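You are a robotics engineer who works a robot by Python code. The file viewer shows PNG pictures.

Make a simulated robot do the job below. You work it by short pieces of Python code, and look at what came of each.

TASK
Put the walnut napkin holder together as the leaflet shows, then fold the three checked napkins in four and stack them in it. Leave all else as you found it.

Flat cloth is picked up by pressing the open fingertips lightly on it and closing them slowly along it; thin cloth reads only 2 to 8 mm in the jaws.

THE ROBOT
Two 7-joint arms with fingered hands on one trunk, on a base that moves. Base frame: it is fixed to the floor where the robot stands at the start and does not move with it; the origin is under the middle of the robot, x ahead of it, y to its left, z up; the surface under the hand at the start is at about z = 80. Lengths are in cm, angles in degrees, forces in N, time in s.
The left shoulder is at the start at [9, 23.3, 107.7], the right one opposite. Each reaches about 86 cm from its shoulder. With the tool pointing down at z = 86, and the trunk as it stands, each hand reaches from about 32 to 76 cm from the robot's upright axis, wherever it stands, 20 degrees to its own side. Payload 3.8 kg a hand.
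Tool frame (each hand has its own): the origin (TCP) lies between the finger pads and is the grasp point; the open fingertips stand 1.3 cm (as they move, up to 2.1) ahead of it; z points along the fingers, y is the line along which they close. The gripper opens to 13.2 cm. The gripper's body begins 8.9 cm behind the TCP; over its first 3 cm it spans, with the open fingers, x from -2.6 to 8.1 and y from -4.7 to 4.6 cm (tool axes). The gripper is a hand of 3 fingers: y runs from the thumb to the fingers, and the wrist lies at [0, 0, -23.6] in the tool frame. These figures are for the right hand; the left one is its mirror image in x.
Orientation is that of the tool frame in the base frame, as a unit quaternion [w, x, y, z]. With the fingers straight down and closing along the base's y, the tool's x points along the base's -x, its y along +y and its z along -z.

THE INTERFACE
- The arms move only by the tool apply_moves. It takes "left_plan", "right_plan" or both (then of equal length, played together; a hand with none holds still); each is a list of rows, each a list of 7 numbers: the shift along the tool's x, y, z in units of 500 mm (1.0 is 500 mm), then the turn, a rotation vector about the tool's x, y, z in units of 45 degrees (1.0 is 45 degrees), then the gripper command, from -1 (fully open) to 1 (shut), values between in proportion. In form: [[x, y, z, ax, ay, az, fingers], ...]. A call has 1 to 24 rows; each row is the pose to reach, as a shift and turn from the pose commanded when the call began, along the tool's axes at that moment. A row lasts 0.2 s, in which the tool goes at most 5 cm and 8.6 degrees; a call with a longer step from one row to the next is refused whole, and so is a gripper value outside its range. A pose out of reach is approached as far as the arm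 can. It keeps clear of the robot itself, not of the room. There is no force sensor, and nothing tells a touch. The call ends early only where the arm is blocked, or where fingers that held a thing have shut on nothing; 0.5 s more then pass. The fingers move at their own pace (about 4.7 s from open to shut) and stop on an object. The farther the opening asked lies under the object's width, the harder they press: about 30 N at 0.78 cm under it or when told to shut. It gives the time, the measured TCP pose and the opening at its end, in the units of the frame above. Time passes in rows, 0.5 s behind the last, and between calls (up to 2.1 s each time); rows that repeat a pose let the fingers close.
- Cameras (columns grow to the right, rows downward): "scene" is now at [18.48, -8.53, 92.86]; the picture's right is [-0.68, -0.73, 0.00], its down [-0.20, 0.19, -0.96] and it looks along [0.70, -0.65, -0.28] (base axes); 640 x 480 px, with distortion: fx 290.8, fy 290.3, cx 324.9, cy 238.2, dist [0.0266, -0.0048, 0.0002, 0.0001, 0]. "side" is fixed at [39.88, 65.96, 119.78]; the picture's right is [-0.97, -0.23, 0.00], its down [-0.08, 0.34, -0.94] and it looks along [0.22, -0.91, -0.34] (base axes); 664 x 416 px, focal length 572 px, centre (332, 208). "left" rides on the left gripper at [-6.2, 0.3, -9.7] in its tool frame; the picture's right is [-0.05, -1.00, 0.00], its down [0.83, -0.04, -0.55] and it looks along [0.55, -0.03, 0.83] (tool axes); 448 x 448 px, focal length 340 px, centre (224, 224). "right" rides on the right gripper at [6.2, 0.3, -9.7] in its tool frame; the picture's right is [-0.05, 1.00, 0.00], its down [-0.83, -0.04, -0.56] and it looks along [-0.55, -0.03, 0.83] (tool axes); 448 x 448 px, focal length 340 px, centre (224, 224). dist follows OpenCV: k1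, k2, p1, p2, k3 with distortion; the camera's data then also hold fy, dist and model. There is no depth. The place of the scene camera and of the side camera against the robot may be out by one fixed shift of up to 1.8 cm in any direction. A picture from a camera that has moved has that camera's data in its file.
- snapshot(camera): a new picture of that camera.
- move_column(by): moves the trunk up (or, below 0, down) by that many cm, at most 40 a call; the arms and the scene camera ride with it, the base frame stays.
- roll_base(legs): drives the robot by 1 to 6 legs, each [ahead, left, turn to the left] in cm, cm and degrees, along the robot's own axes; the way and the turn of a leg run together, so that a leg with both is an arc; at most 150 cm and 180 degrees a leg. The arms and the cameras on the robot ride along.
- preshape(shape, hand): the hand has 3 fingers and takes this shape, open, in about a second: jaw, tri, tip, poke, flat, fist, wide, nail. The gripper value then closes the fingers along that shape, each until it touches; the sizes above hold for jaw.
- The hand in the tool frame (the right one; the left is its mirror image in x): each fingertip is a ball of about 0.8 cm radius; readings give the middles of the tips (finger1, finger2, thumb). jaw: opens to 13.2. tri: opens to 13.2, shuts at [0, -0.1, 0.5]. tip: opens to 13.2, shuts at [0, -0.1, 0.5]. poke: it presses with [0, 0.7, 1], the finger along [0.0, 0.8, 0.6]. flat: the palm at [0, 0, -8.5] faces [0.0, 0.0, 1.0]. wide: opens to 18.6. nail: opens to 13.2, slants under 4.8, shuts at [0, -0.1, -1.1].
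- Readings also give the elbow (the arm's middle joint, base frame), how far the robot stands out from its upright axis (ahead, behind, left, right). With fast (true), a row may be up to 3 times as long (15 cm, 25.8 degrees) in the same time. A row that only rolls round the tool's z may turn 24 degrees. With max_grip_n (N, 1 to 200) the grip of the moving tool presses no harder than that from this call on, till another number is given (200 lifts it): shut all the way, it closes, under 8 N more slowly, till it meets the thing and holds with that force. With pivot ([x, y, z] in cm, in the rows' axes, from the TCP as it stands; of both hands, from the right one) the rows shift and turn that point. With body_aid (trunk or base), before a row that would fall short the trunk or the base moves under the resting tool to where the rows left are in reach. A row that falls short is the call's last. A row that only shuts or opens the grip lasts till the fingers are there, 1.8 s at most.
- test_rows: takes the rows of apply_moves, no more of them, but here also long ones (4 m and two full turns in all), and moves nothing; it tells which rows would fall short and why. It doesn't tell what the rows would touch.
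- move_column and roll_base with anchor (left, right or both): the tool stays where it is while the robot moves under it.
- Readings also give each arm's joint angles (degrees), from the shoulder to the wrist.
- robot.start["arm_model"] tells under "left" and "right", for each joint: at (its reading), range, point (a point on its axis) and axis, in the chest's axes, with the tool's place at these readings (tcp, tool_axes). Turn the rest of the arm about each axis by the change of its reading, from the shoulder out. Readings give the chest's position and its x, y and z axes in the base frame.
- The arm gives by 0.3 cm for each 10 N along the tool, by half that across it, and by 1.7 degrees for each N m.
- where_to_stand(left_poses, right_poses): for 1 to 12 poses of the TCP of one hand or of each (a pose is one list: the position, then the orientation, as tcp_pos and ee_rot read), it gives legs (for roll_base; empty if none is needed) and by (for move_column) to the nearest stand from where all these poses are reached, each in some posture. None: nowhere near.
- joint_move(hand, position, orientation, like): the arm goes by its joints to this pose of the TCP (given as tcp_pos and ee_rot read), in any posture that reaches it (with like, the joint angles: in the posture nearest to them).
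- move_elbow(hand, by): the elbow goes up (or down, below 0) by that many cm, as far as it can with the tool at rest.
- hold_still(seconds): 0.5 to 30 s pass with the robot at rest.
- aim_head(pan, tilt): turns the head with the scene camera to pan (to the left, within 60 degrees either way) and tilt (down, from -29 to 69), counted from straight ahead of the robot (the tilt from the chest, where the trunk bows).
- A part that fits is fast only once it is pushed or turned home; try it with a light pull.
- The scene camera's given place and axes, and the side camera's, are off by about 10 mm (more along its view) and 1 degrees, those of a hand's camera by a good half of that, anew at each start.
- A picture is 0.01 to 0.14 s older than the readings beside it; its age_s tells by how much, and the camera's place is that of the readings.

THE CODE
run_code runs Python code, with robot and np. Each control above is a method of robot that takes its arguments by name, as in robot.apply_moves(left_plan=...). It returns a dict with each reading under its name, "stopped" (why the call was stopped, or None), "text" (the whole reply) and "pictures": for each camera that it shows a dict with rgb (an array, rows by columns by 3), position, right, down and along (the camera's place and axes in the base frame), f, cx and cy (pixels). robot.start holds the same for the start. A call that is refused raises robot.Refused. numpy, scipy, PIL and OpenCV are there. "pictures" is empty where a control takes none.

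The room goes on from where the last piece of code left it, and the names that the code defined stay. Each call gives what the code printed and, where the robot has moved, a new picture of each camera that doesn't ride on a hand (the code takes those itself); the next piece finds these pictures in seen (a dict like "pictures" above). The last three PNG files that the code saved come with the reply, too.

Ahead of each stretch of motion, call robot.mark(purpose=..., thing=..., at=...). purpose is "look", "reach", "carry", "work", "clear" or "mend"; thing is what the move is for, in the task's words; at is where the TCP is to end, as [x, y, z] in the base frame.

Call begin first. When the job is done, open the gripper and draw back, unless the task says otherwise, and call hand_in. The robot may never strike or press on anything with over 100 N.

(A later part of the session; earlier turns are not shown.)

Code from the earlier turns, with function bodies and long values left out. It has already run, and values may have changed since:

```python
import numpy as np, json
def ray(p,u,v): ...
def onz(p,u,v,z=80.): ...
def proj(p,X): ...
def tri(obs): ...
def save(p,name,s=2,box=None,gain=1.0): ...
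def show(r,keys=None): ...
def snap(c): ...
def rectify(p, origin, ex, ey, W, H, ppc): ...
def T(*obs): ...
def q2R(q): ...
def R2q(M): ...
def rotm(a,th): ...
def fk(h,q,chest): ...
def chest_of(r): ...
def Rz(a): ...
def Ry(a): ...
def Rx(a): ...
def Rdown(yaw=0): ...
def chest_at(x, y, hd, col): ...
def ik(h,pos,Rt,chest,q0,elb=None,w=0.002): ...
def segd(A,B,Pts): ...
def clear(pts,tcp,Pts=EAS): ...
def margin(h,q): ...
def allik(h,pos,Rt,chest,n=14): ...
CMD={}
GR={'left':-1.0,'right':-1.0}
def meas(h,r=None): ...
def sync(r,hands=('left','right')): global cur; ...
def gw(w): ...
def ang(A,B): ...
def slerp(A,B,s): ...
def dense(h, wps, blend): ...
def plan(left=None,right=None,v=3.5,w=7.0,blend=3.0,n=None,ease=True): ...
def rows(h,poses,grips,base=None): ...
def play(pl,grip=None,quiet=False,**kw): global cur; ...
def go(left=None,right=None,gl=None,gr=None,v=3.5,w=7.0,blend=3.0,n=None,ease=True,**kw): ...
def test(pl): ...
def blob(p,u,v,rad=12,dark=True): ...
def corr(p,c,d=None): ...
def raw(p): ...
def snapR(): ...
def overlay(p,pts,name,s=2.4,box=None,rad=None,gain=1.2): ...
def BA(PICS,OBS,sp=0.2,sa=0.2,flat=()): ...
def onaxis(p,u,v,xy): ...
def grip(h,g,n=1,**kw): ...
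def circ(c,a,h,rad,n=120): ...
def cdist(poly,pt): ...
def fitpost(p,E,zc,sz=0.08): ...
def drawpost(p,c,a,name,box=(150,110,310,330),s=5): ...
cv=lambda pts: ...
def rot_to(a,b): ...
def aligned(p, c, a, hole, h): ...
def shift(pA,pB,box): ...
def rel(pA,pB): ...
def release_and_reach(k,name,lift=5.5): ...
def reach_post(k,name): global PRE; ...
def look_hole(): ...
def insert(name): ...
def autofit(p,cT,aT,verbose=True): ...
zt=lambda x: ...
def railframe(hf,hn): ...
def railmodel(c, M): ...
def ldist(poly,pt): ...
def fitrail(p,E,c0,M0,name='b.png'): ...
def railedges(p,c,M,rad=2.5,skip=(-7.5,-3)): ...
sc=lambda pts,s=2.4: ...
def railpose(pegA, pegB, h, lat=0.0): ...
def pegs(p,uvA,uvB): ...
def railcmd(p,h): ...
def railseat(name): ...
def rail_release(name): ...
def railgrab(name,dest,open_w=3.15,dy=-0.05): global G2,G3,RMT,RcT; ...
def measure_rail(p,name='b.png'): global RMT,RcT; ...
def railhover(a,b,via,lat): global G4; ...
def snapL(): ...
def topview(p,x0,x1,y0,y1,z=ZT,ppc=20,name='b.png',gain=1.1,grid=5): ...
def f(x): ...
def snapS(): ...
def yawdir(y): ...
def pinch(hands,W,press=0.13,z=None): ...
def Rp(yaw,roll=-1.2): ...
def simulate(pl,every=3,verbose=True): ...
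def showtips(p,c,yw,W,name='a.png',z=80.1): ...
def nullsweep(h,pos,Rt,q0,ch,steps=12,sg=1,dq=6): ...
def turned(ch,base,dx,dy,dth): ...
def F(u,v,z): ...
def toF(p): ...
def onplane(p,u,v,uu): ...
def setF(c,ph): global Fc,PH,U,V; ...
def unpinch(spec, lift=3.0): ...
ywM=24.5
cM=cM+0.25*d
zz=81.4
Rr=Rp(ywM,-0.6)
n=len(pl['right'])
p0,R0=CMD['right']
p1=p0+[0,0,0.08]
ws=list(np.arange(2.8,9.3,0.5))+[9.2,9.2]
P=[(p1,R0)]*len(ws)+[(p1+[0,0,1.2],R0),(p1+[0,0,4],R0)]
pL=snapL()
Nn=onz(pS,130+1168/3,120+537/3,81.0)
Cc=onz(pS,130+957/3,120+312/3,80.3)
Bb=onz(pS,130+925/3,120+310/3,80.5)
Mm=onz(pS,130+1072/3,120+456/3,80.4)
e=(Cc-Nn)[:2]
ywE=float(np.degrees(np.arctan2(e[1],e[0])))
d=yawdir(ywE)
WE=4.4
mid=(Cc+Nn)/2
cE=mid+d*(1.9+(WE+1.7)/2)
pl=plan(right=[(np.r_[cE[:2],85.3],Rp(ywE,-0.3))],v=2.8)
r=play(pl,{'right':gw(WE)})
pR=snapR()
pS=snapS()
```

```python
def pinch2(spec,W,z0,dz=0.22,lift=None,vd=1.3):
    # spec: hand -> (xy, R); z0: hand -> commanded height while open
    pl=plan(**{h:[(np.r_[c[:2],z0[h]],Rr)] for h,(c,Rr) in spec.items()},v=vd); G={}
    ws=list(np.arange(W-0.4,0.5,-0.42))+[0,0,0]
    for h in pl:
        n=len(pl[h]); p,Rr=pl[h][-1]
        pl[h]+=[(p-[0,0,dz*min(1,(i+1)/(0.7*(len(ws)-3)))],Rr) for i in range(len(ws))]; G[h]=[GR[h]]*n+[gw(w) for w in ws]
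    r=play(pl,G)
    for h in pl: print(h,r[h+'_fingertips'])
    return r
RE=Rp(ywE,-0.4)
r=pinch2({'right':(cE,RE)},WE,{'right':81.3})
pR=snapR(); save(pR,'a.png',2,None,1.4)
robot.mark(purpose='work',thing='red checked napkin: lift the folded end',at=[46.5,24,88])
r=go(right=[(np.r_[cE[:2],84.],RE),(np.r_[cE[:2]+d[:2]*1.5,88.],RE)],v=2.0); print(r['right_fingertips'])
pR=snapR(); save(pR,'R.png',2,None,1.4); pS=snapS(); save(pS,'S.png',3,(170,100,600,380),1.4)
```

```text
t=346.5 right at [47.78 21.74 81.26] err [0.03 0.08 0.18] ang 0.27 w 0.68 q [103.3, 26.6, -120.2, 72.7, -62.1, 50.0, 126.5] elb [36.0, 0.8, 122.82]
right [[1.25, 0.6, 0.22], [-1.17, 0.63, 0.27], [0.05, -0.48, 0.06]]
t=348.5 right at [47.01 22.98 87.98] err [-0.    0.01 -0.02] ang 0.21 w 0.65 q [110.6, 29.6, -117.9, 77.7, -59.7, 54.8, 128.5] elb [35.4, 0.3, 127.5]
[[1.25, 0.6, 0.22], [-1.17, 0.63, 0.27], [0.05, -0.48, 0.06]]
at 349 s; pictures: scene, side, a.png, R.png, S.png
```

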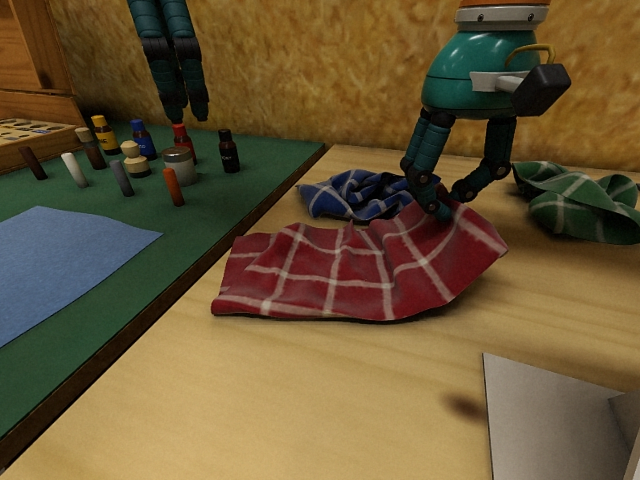

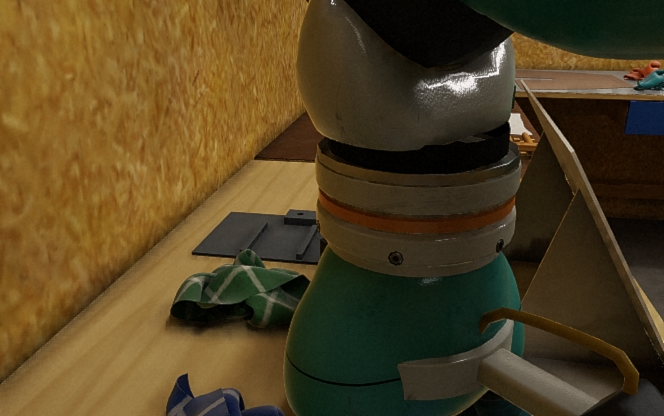

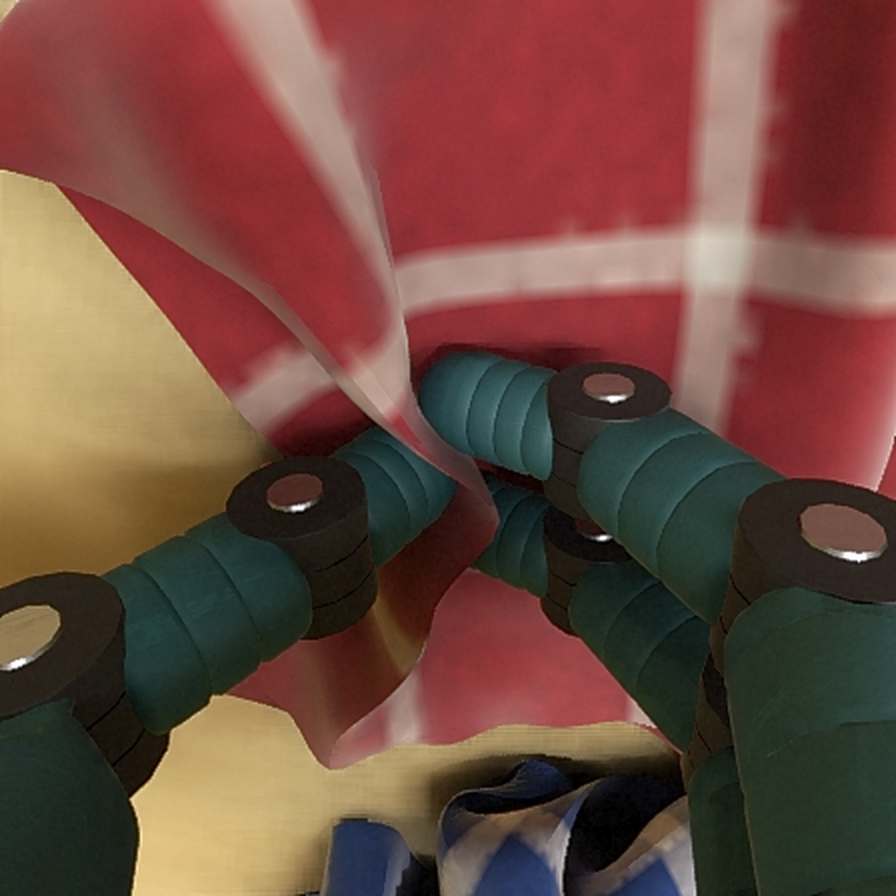

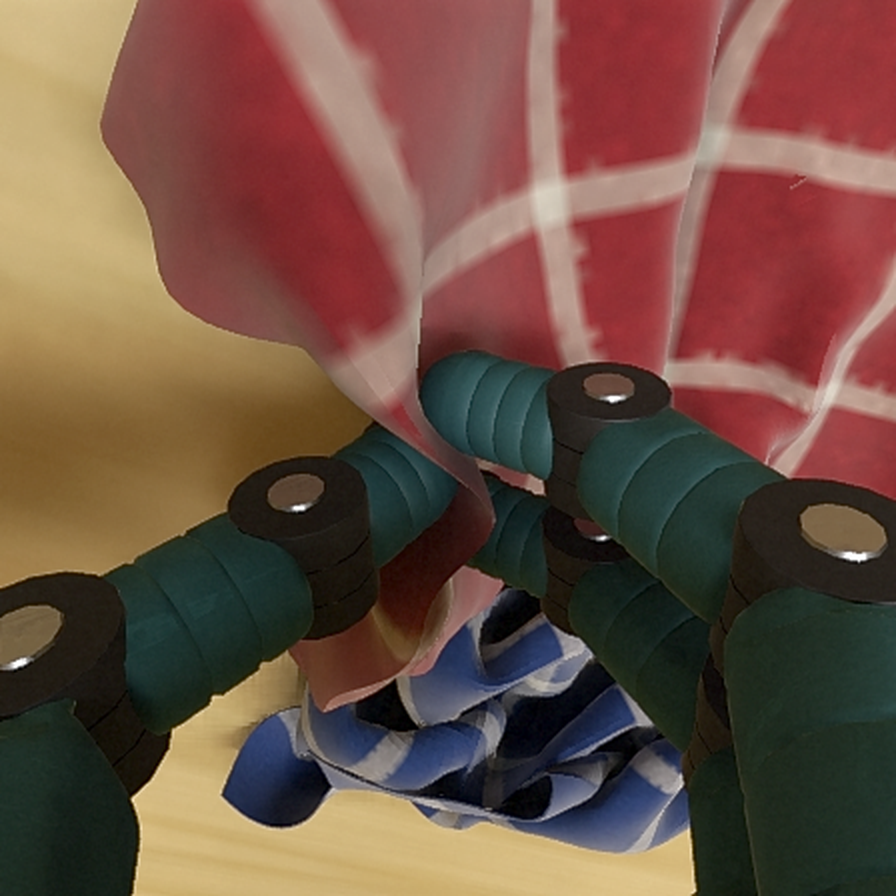

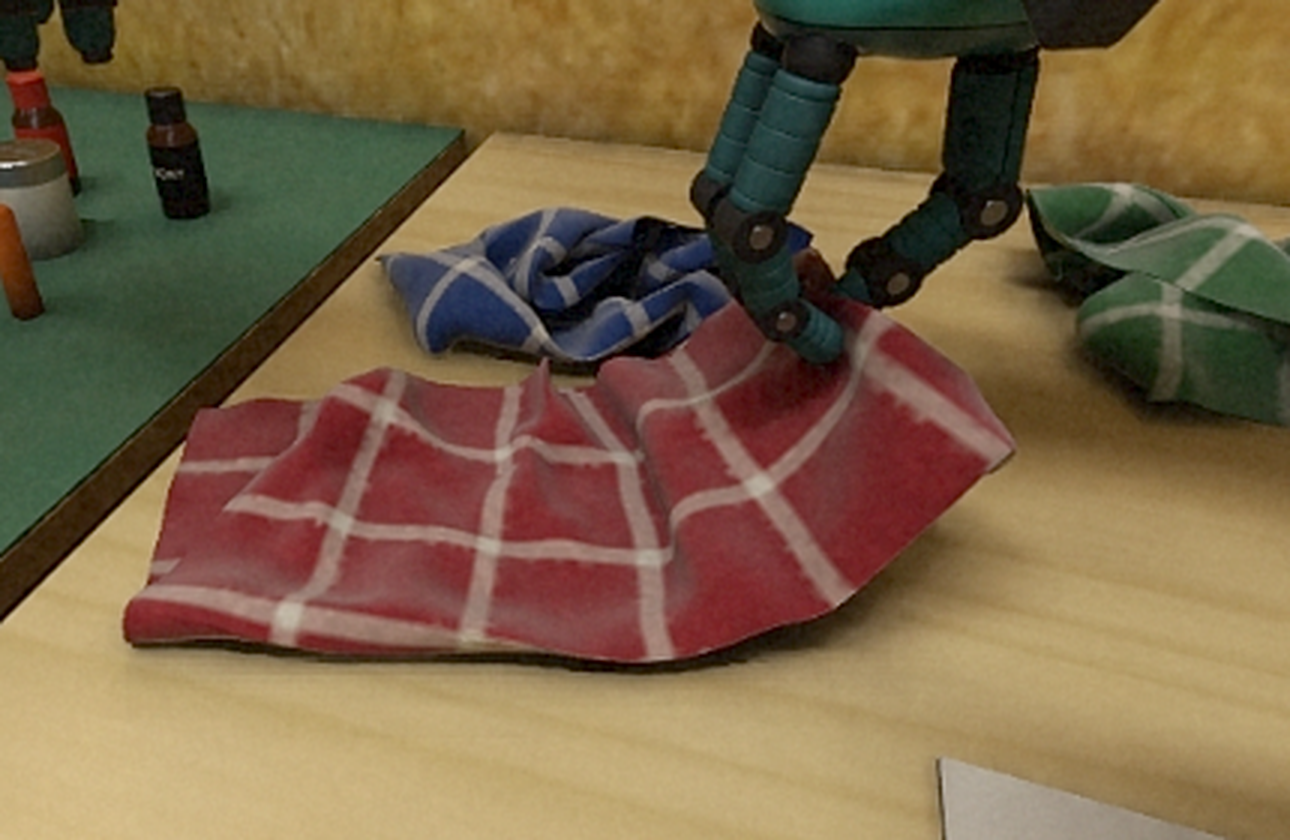

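```python
pL=snapL(); save(pL,'L.png',4,(0,150,224,448),1.5); save(pR,'R.png',4,(100,200,320,400),1.7)
```

```text
at 352 s; pictures: L.png, R.png
```

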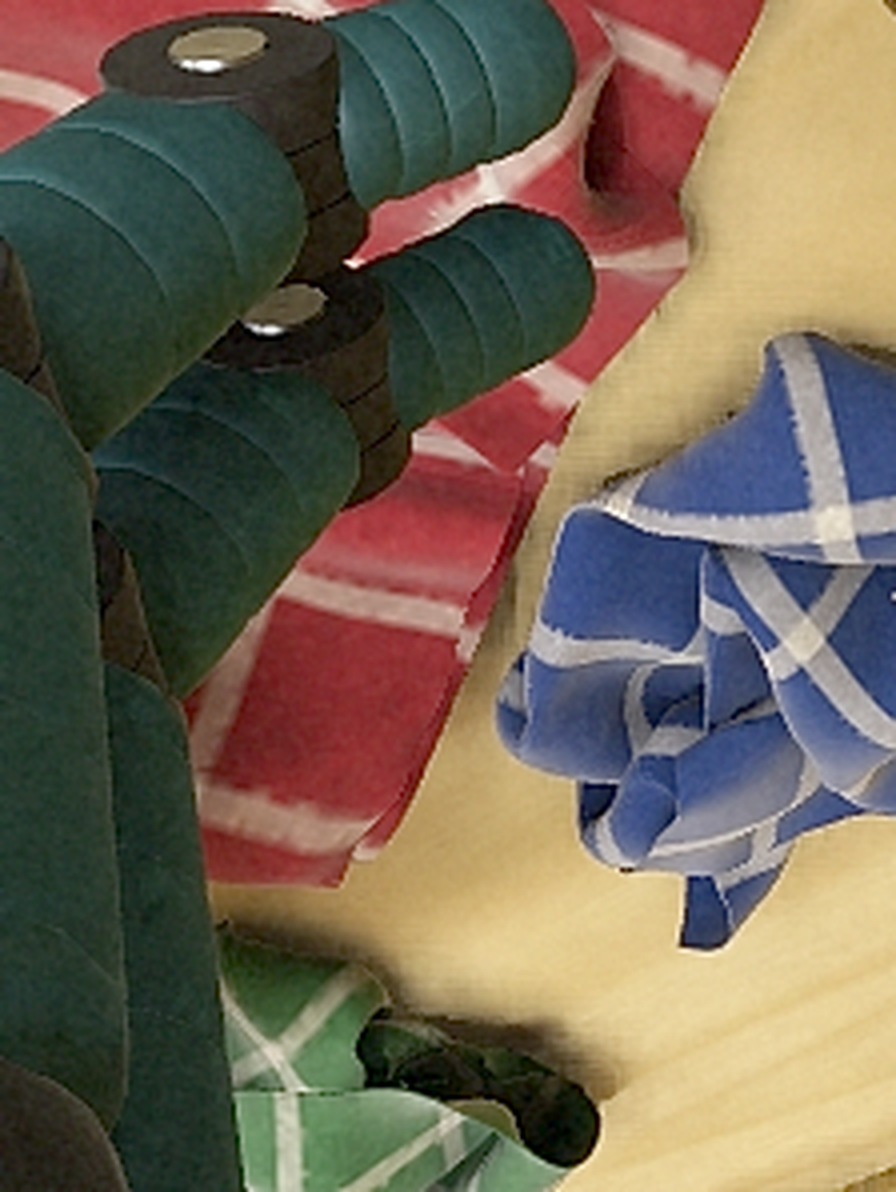

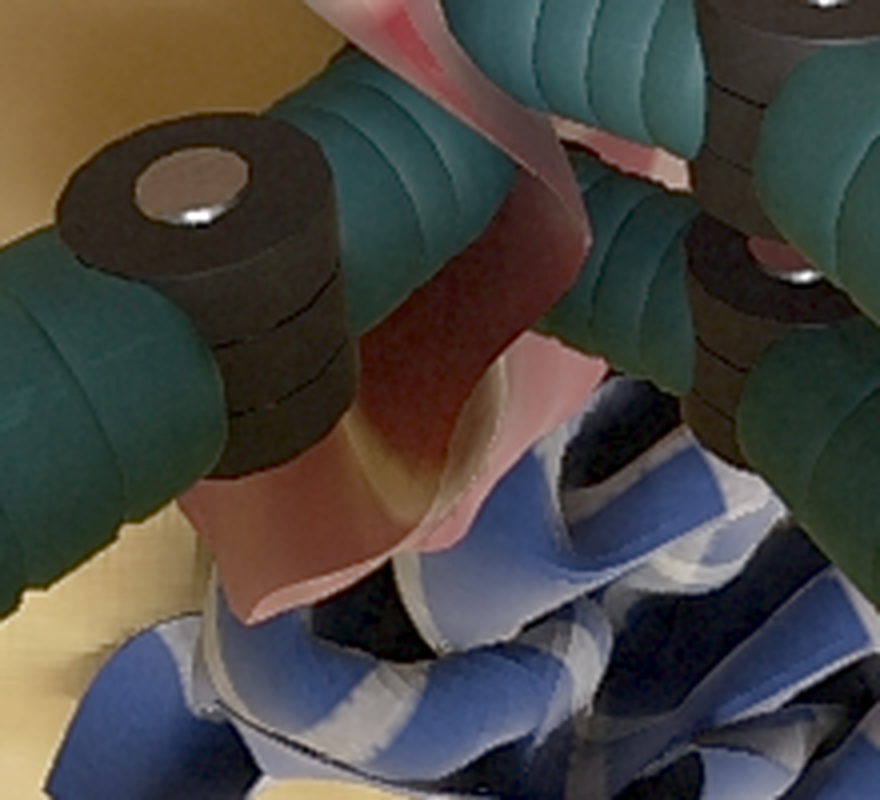

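```python
robot.mark(purpose='work',thing='red checked napkin: lift the folded strip so it hangs',at=[44,28,112])
pl=plan(right=[(np.array([44.5,27.5,100.]),RE),(np.array([44,28,112.]),RE)],v=2.5); simulate(pl)
r=play(pl); print(r['right_fingertips'])
pR=snapR(); save(pR,'R.png',2,None,1.4); pS=snapS(); save(pS,'S.png',2,None,1.4); pL=snapL(); save(pL,'L.png',2,None,1.4)
```

```text
right end q [ 131.   32. -107.   71.  -47.   80.  127.] elbow [ 30.   1. 139.] wrist [ 44.  28. 136.] min clear [19.1 16.  17.7] margin 30 ik err 0.0
t=354.7 right at [ 44.02  28.08 112.03] err [0.02 0.08 0.03] ang 0.08 w 0.65 q [130.2, 31.8, -106.4, 70.6, -47.1, 80.5, 127.4] elb [30.5, 1.52, 138.51]
[[1.25, 0.6, 0.22], [-1.17, 0.63, 0.27], [0.05, -0.48, 0.06]]
at 357 s; pictures: scene, side, R.png, S.png, L.png
```

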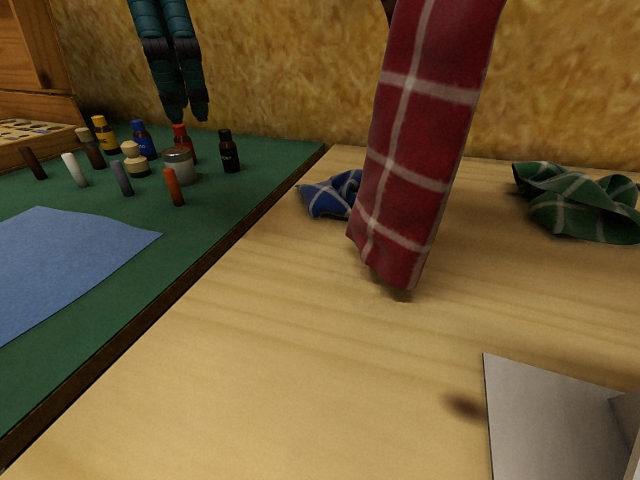

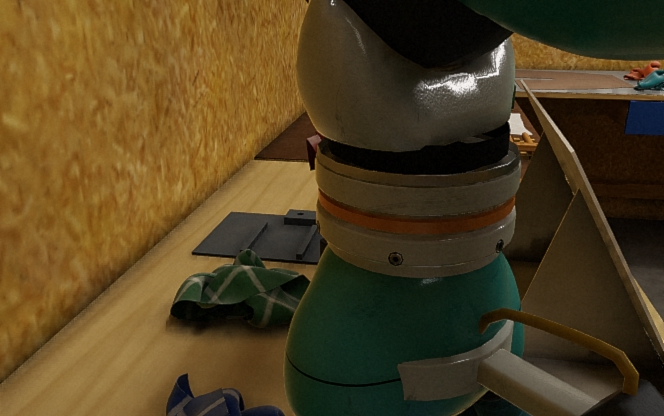

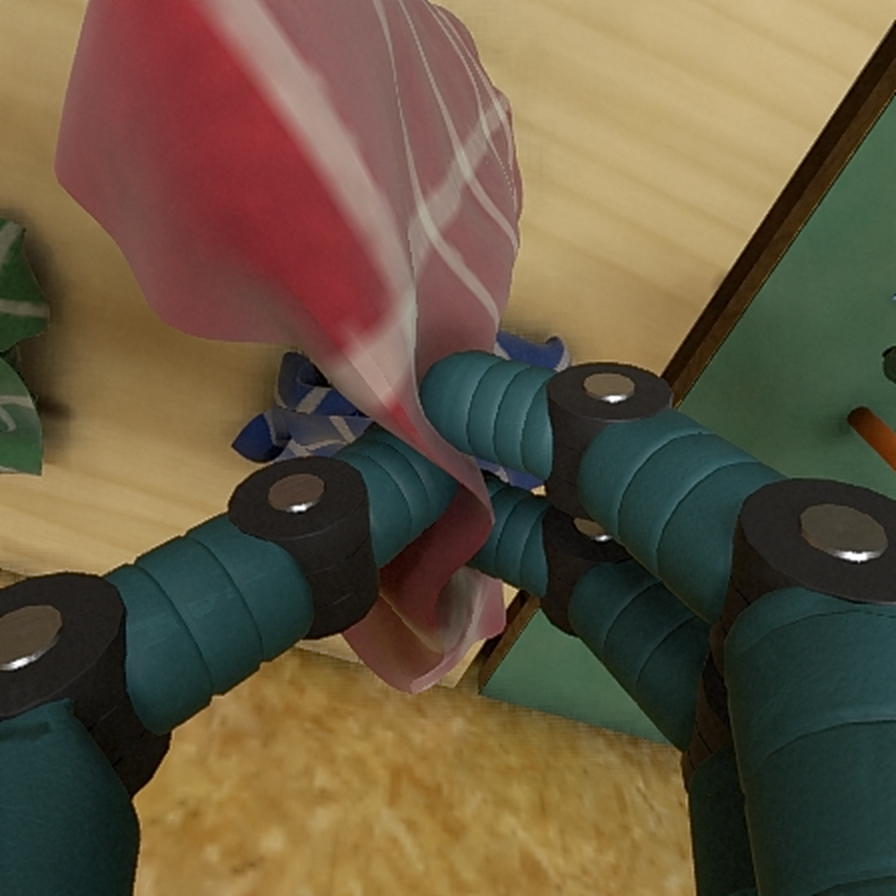

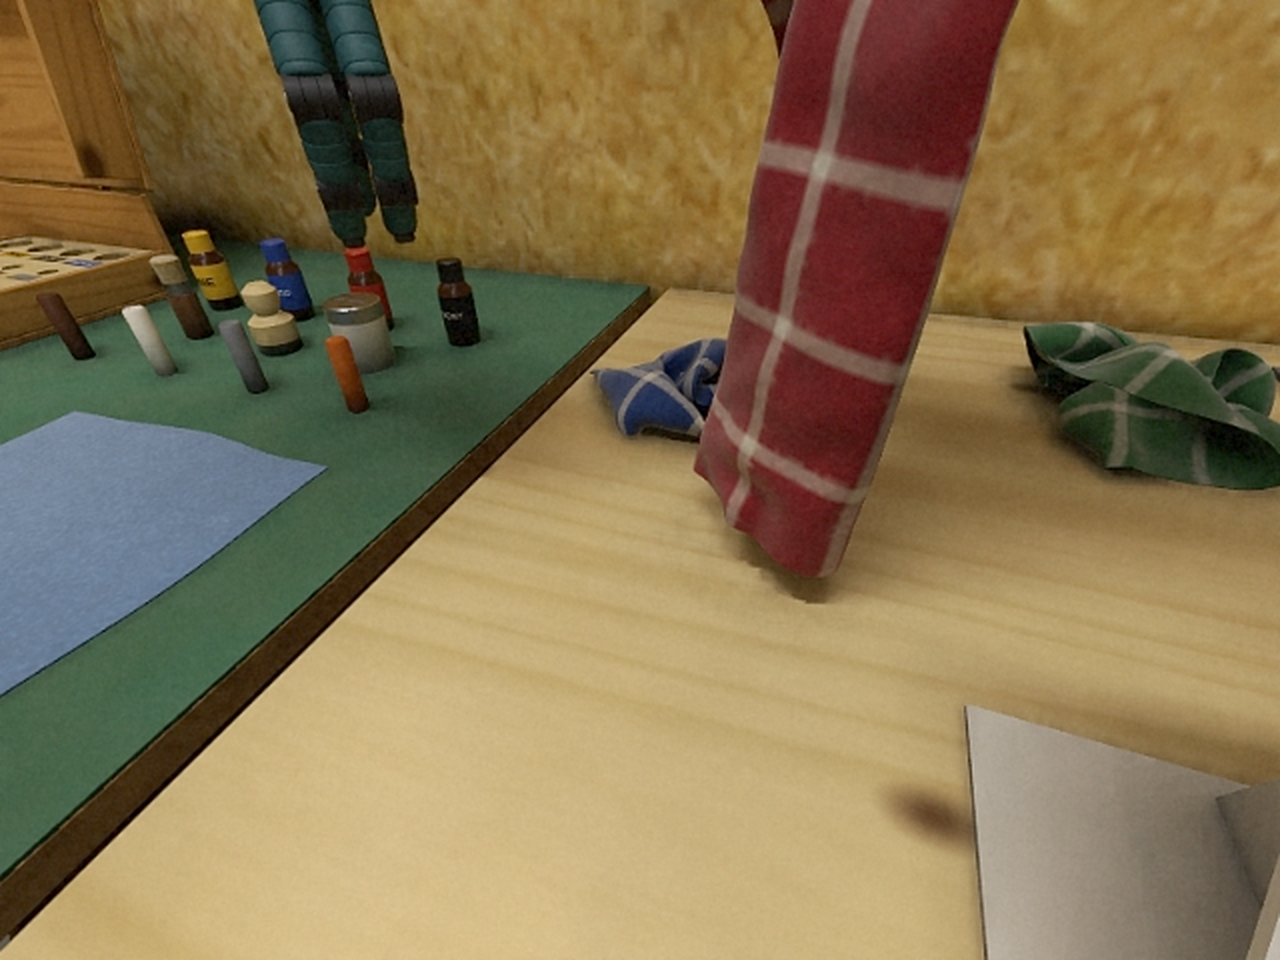

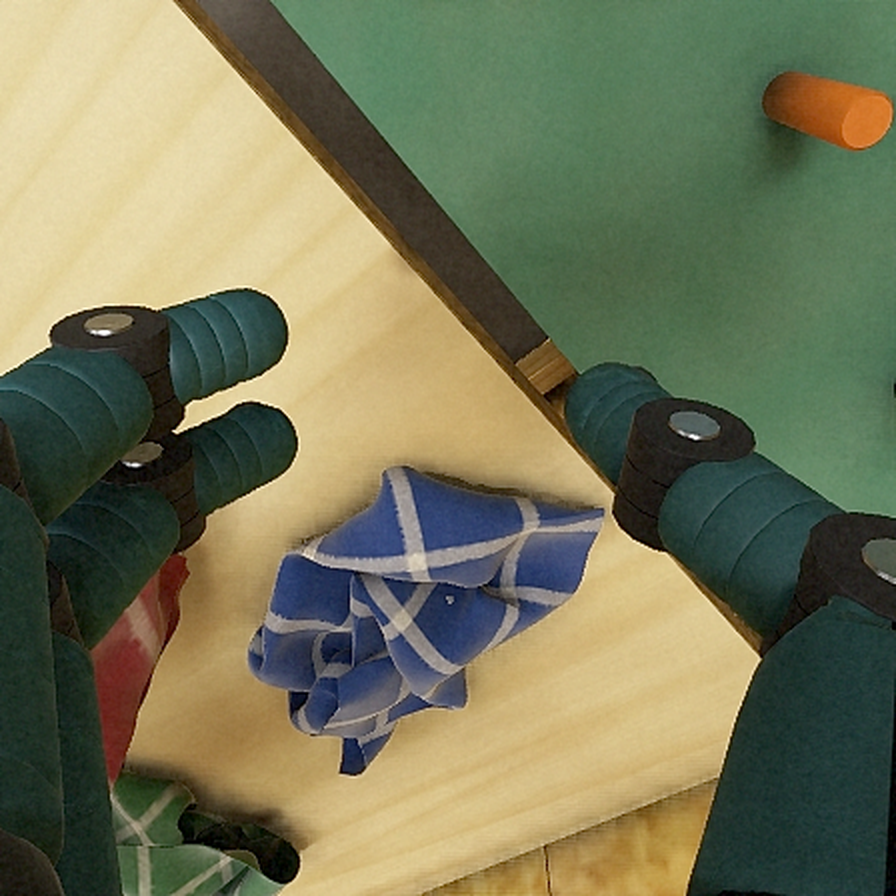

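```python
def vert_fit(p,uvs,dzs,s=2):
    # points on a vertical line with known drops: fit horizontal range
    rs=[ray(p,u/s,v/s) for u,v in uvs]; o=rs[0][0]
    tn=np.array([d[2]/np.hypot(d[0],d[1]) for _,d in rs]); A=np.c_[tn,np.ones(len(tn))]
    rng,b=np.linalg.lstsq(A,-np.array(dzs),rcond=None)[0]
    return np.array([o+d/np.hypot(d[0],d[1])*rng for _,d in rs]).round(1)
print('crease',vert_fit(pS,[(962,196),(900,374),(862,497),(828,575)],[0,5.65,11.3,15.8]))
print('line2',vert_fit(pS,[(822,165),(783,328),(748,447),(732,525)],[0,5.65,11.3,15.8]))
print('sil',vert_fit(pS,[(762,155),(736,302),(713,412),(695,468)],[0,5.65,11.3,15.8]))
for z in (81.5,82.5,83.5): print(z,onz(pL,187/2,553/2,z),onz(pL,190/2,572/2,z))
save(pL,'L.png',6,(30,250,130,410),1.5)
```

```text
crease [[38.1 22.7 99.7]
 [38.1 22.9 94. ]
 [38.1 23.1 88.5]
 [38.1 23.6 83.9]]
line2 [[ 39.6  26.9 100.1]
 [ 39.5  27.4  94.5]
 [ 39.4  28.2  88.9]
 [ 39.3  28.5  84.3]]
sil [[43.9 30.  99.7]
 [43.8 30.5 93.7]
 [43.6 31.1 87.8]
 [43.4 31.9 84.1]]
81.5 [48.25 28.82 81.5 ] [49.26 27.92 81.5 ]
82.5 [47.83 29.8  82.5 ] [48.79 28.93 82.5 ]
83.5 [47.4  30.77 83.5 ] [48.33 29.94 83.5 ]
at 357 s; pictures: L.png
```

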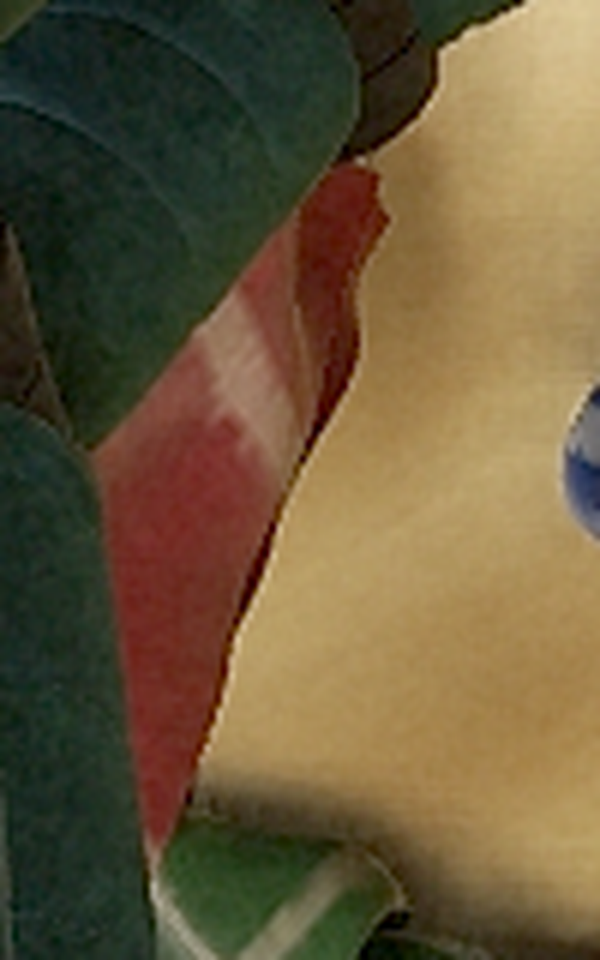

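```python
HA=np.array([np.cos(np.radians(3.6)),np.sin(np.radians(3.6)),0]); HB=np.array([-HA[1],HA[0],0]); HC=np.array([33.5,-46,0.])
def H(a,b,z): return HC+a*HA+b*HB+np.array([0,0,z])
def toH(p): d=np.array(p)-HC; return np.array([d@HA,d@HB,d[2]]).round(1)
zf=82.2; RH=Rp(90,0)
wps=[(np.array([48,12,117.]),Rp(45,0)),(np.array([48,-15,120.5]),Rp(70,0)),(H(9.5,0.8,120.5),RH)]
pl=plan(right=wps,v=3.5,blend=6); simulate(pl); test(pl)
wp2=[(H(9.5,0.8,zf+28),RH),(H(8.3,0.8,zf+25),RH),(H(2.5,0.6,zf+23),RH),(H(-3,0.5,zf+18.5),RH),(H(-5,0.5,zf+13),RH),(H(4,0.5,zf+1.8),RH)]
pl2=plan(right=wps+wp2,v=3.5,blend=1); simulate(pl2); test(pl2);
```

```text
right end q [ 128.   98. -111.   42.  -81.  111.  -22.] elbow [ 18. -32. 133.] wrist [ 43. -45. 144.] min clear [26.4 29.9 17.2] margin 4 ik err 0.01
every row is in reach
right fingertips at the last pose, as now bent (base frame): [[42.3, -45.8, 120.2], [42.3, -43.4, 120.2], [43.4, -44.6, 120.4]]
right end q [  94.  101. -141.   74.  -47.   46.  -23.] elbow [ 17. -34. 127.] wrist [ 37. -45. 108.] min clear [25.  19.1 17.2] margin 3 ik err 0.01
every row is in reach
right fingertips at the last pose, as now bent (base frame): [[36.9, -46.4, 83.7], [36.9, -44.0, 83.7], [38.0, -45.2, 83.9]]
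at 358 s; pictures: scene, side
```

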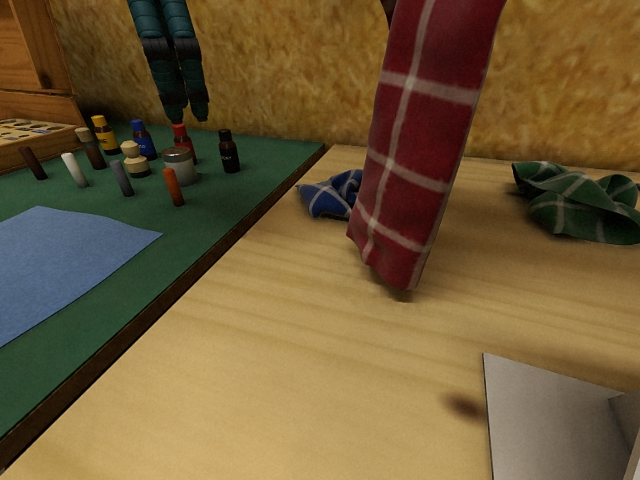

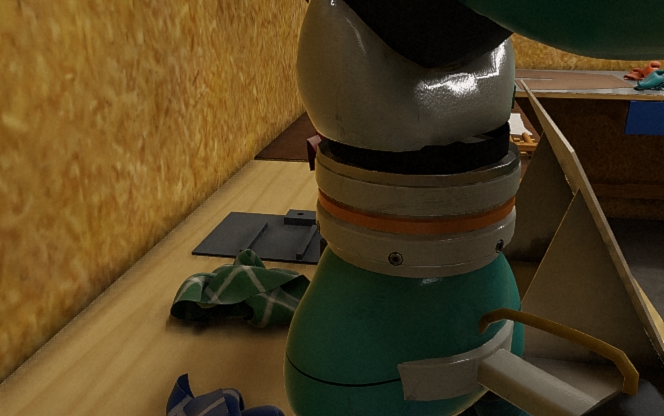

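```python
robot.mark(purpose='carry',thing='half-folded red checked napkin to the holder',at=[float(x) for x in H(9,0.8,119)])
wps=[(np.array([48,12,116.5]),Rp(45,0)),(np.array([47,-15,119.]),Rp(70,0)),(H(9.0,0.8,119.),RH)]
pl=plan(right=wps,left=[(np.array([30,48,99.]),Rp(130))],v=3.2,blend=6)
r=play(pl); print(r['right_fingertips'])
pR=snapR(); save(pR,'R.png',2,None,1.4); pD=snap('side'); save(pD,'D.png',4,(330,0,610,260),1.4)
```

```text
t=364.0 left at [30.08 47.99 98.94] err [ 0.08 -0.01 -0.06] ang 0.18 w 5.08 q [90.5, 75.0, -77.0, 117.9, -80.3, 83.0, 89.0] elb [8.79, 68.91, 125.62]
t=364.0 right at [ 42.46 -44.58 118.98] err [ 0.03  0.06 -0.02] ang 0.11 w 0.62 q [125.1, 102.1, -106.1, 48.5, -81.6, 109.9, -18.8] elb [17.0, -32.8, 132.0]
[[1.25, 0.6, 0.22], [-1.17, 0.63, 0.27], [0.0, -0.44, 0.07]]
at 365 s; pictures: scene, side, R.png, D.png
```

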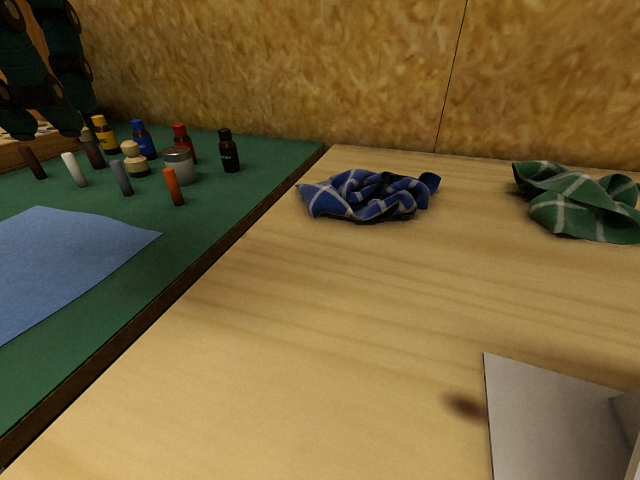

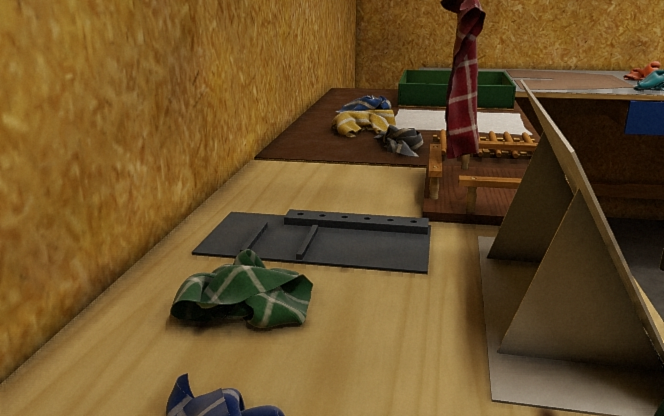

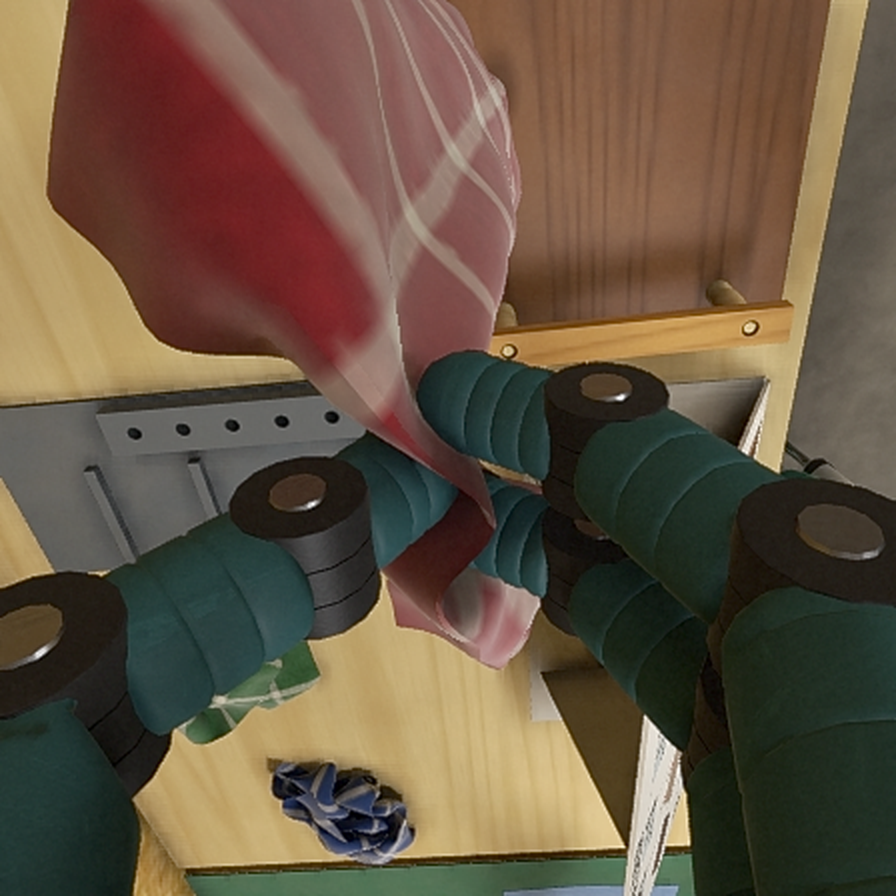

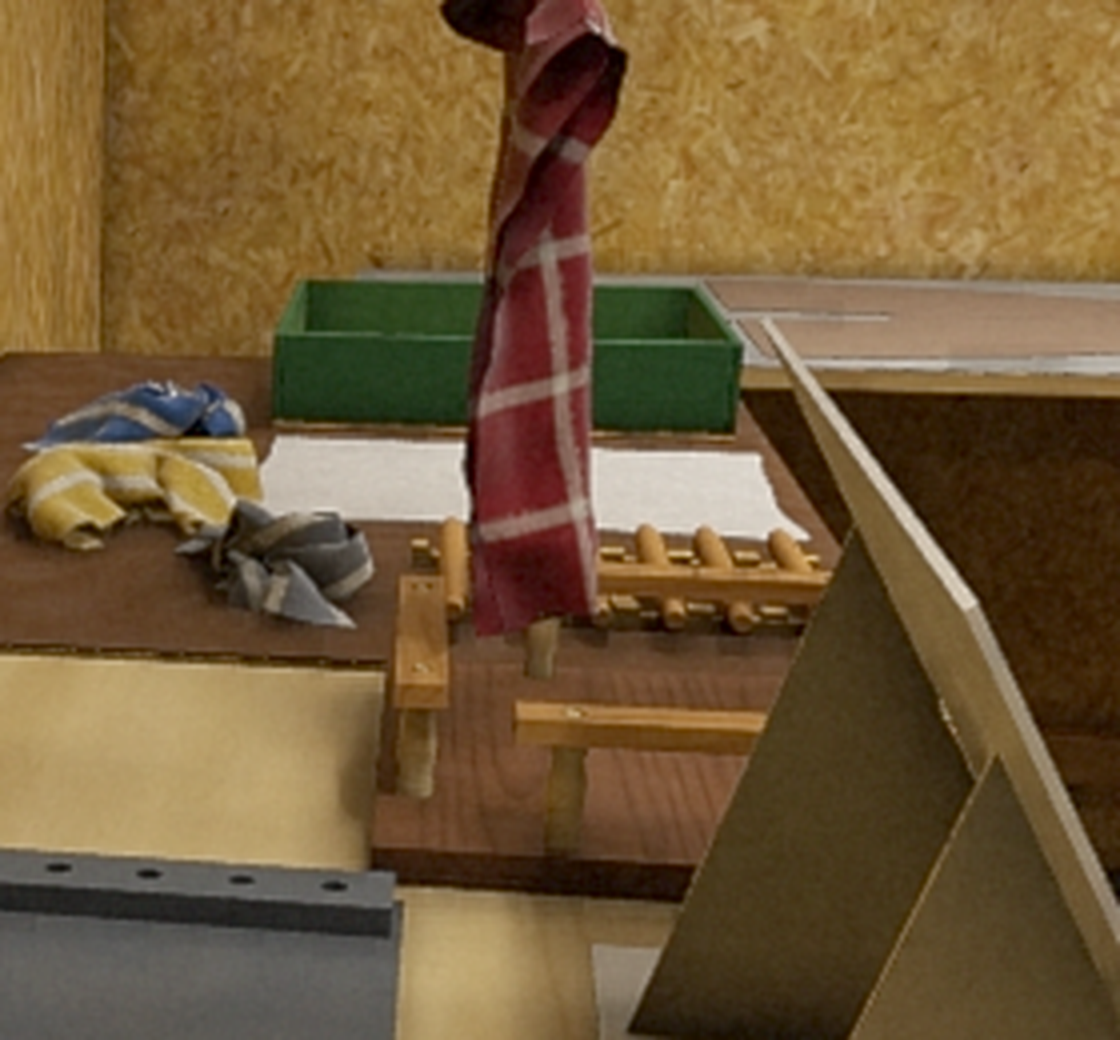

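```python
robot.mark(purpose='work',thing='red checked napkin: lay the lower half in the holder for the second fold',at=[float(x) for x in H(-4,0.5,zf+18.5)])
wp2=[(H(9.3,0.8,zf+28),RH),(H(8.0,0.8,zf+25),RH),(H(2.0,0.6,zf+22.8),Rp(92,0)),(H(-4,0.5,zf+18.5),Rp(93,0))]
r=go(right=wp2,v=1.9,blend=1.5); print(r['right_fingertips'])
pR=snapR(); save(pR,'R.png',2,None,1.4); pD=snap('side'); save(pD,'D.png',5,(380,60,580,260),1.4)
```

```text
t=368.6 right at [ 29.47 -45.73 100.73] err [-0.01  0.02  0.03] ang 0.18 w 0.62 q [118.0, 135.4, -115.4, 90.9, -84.3, 90.3, -13.7] elb [0.79, -37.31, 123.91]
[[1.25, 0.6, 0.22], [-1.17, 0.63, 0.27], [0.0, -0.44, 0.07]]
at 369 s; pictures: scene, side, R.png, D.png
```

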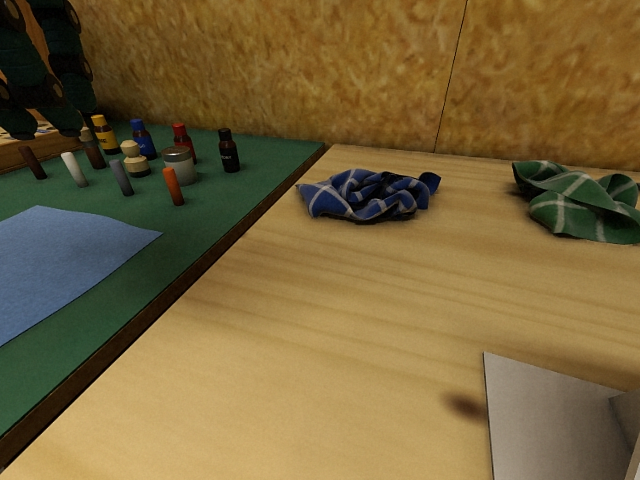

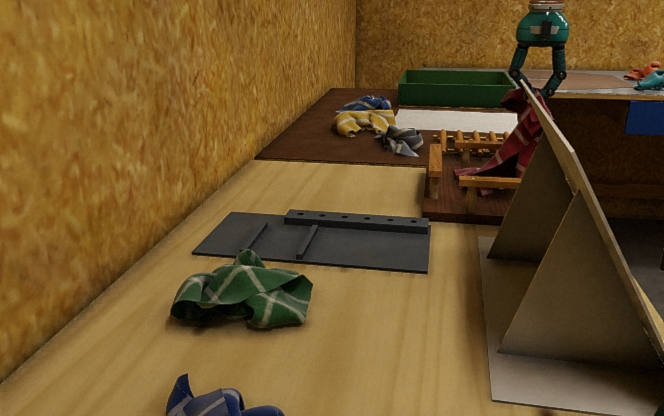

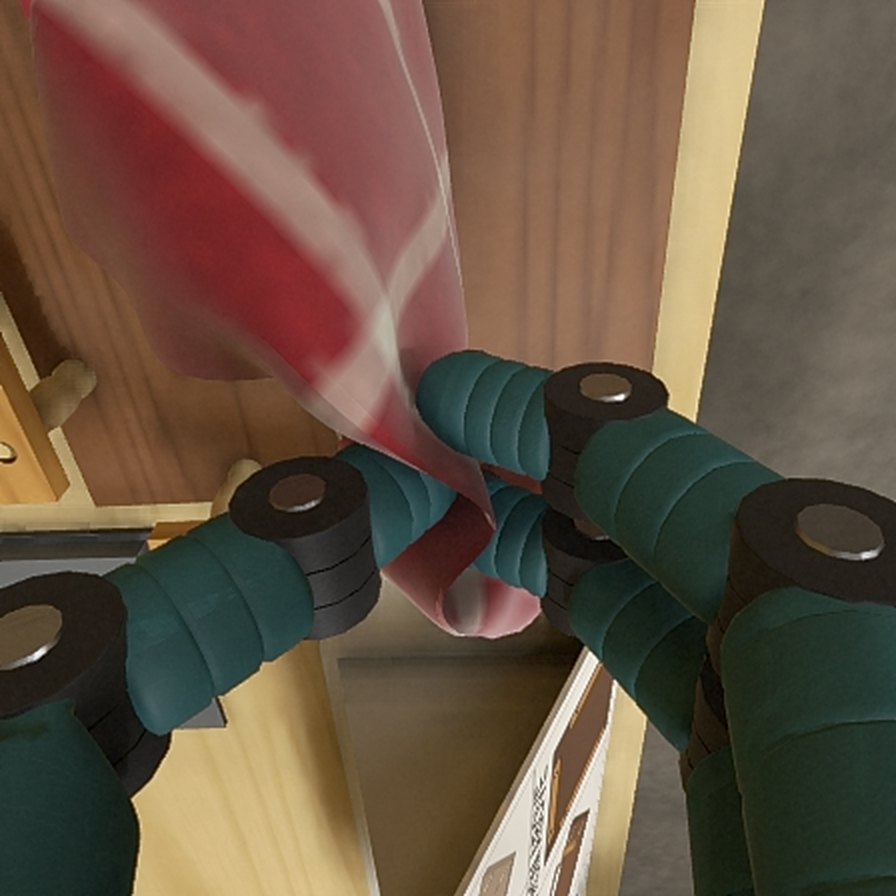

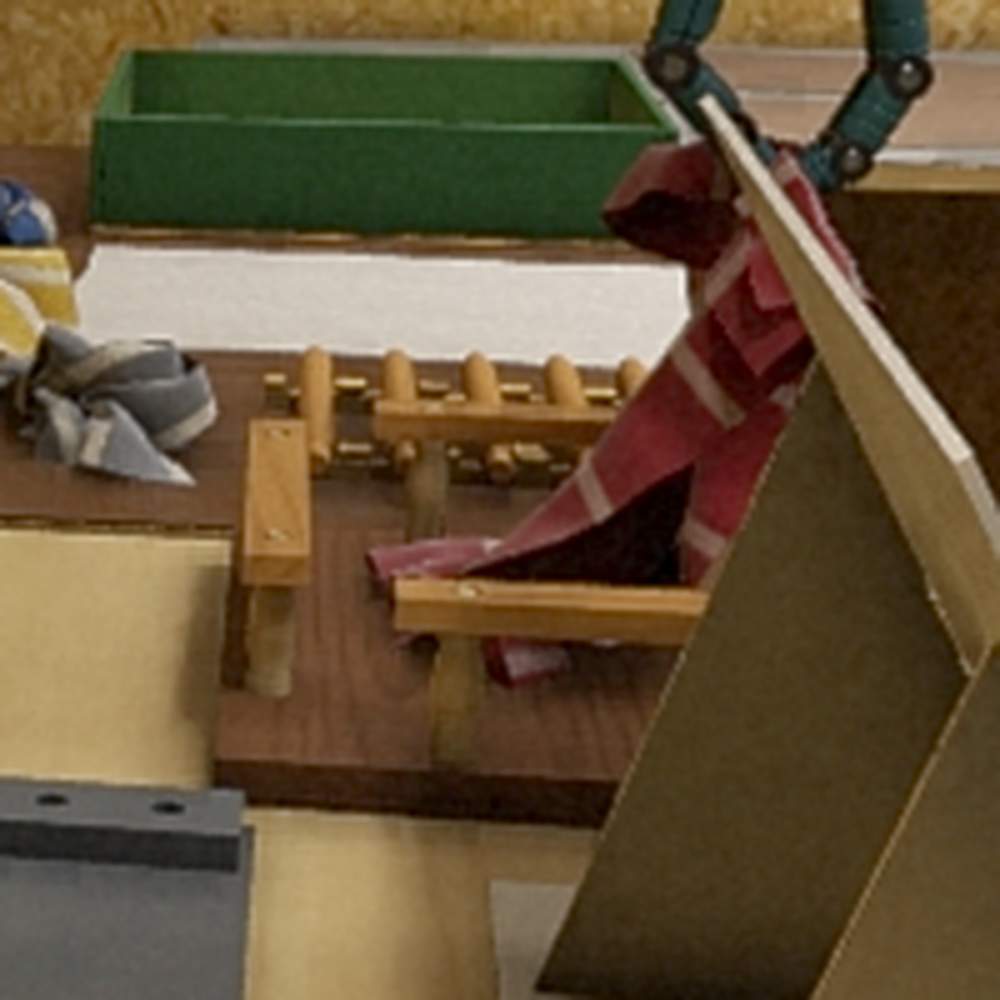

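```python
AX=np.array([-1,1,0])/np.sqrt(2); P0=np.array([53,15,0.])
def A_(t,z): return P0+AX*t+[0,0,z]
R225=Rp(225,0)
wa=[(H(1,0.5,zf+26),Rp(93,0)),(H(4,0.5,119.),Rp(95,0)),(np.array([46,-20,119.]),Rp(140,0)),(np.array([51,3,115.]),Rp(190,0)),(A_(0,110.5),R225)]
wb=[(A_(0.5,108),R225),(A_(6.5,104.5),R225),(A_(16,99),R225),(A_(26,91),R225),(A_(32,85),R225),(A_(33.3,83),R225)]
pl=plan(right=wa+wb,left=[(np.array([46,51,103.]),Rp(110))],v=3,blend=3); simulate(pl); test(pl);
```

```text
left end q [ 97.  54. -78.  72. -79.  92.  46.] elbow [ 18.  61. 125.] wrist [ 46.  51. 127.] min clear [45.2 36.1 32.5] margin 23 ik err 0.01
right end q [  88.    6.  -82.   77. -101.   80.  -34.] elbow [ 32.   9. 112.] wrist [ 29.  39. 107.] min clear [ 4.9  3.5 15.2] margin 2 ik err 0.05
every row is in reach
left fingertips at the last pose, as now bent (base frame): [[42.5, 51.0, 102.5], [43.3, 48.8, 102.6], [49.3, 52.2, 102.5]]
right fingertips at the last pose, as now bent (base frame): [[30.7, 39.0, 82.7], [29.0, 37.3, 82.7], [29.2, 38.8, 83.0]]
at 369 s; pictures: scene, side
```

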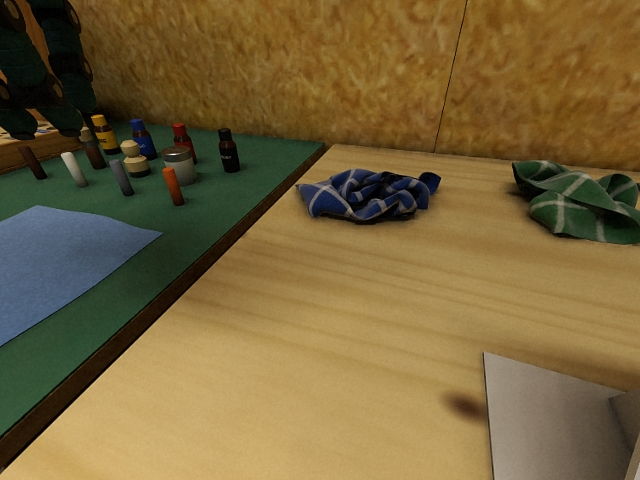

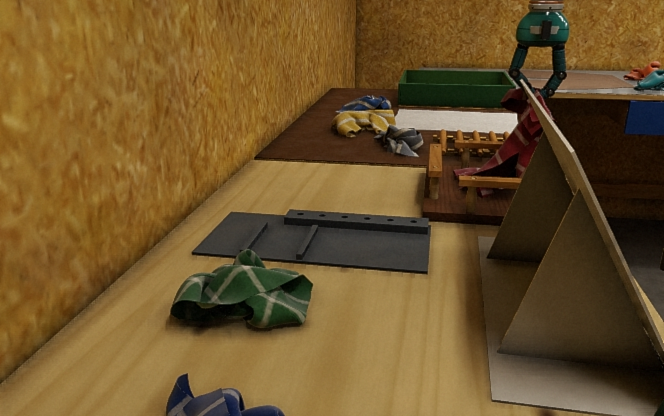

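```python
robot.mark(purpose='mend',thing='half-folded red checked napkin: back to the table',at=[53,15,110.5])
pl=plan(right=wa,left=[(np.array([46,51,103.]),Rp(110))],v=3,w=6,blend=4); simulate(pl)
r=play(pl); print(r['right_fingertips'])
simulate(plan(right=wb,v=2))
pR=snapR(); save(pR,'R.png',2,None,1.4); pS=snapS(); save(pS,'S.png',2,None,1.4)
```

```text
left end q [ 97.  54. -78.  72. -79.  92.  46.] elbow [ 18.  61. 125.] wrist [ 46.  51. 127.] min clear [45.2 36.1 32.5] margin 23 ik err 0.01
right end q [101.  45. -66.  69. -83. 104. -75.] elbow [ 36.  -8. 127.] wrist [ 53.  15. 134.] min clear [17.9 19.9 17.1] margin 2 ik err 0.03
t=376.2 left at [ 46.04  51.02 102.96] err [ 0.04  0.02 -0.04] ang 0.13 w 5.08 q [97.0, 53.5, -77.5, 71.1, -79.5, 92.6, 45.5] elb [18.48, 61.3, 125.3]
t=376.2 right at [ 52.96  15.06 110.43] err [-0.04  0.06 -0.07] ang 0.21 w 0.55 q [113.2, 47.2, -89.3, 69.2, -67.3, 91.4, -78.4] elb [34.41, -8.39, 132.21]
[[1.16, 0.48, 0.27], [-1.19, 0.71, 0.34], [0.0, -0.44, 0.07]]
right end q [102.   6. -99.  77. -83.  64. -33.] elbow [ 32.  12. 119.] wrist [ 29.  39. 107.] min clear [11.7  8.9 15.2] margin 25 ik err 0.01
at 377 s; pictures: scene, side, R.png, S.png
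```

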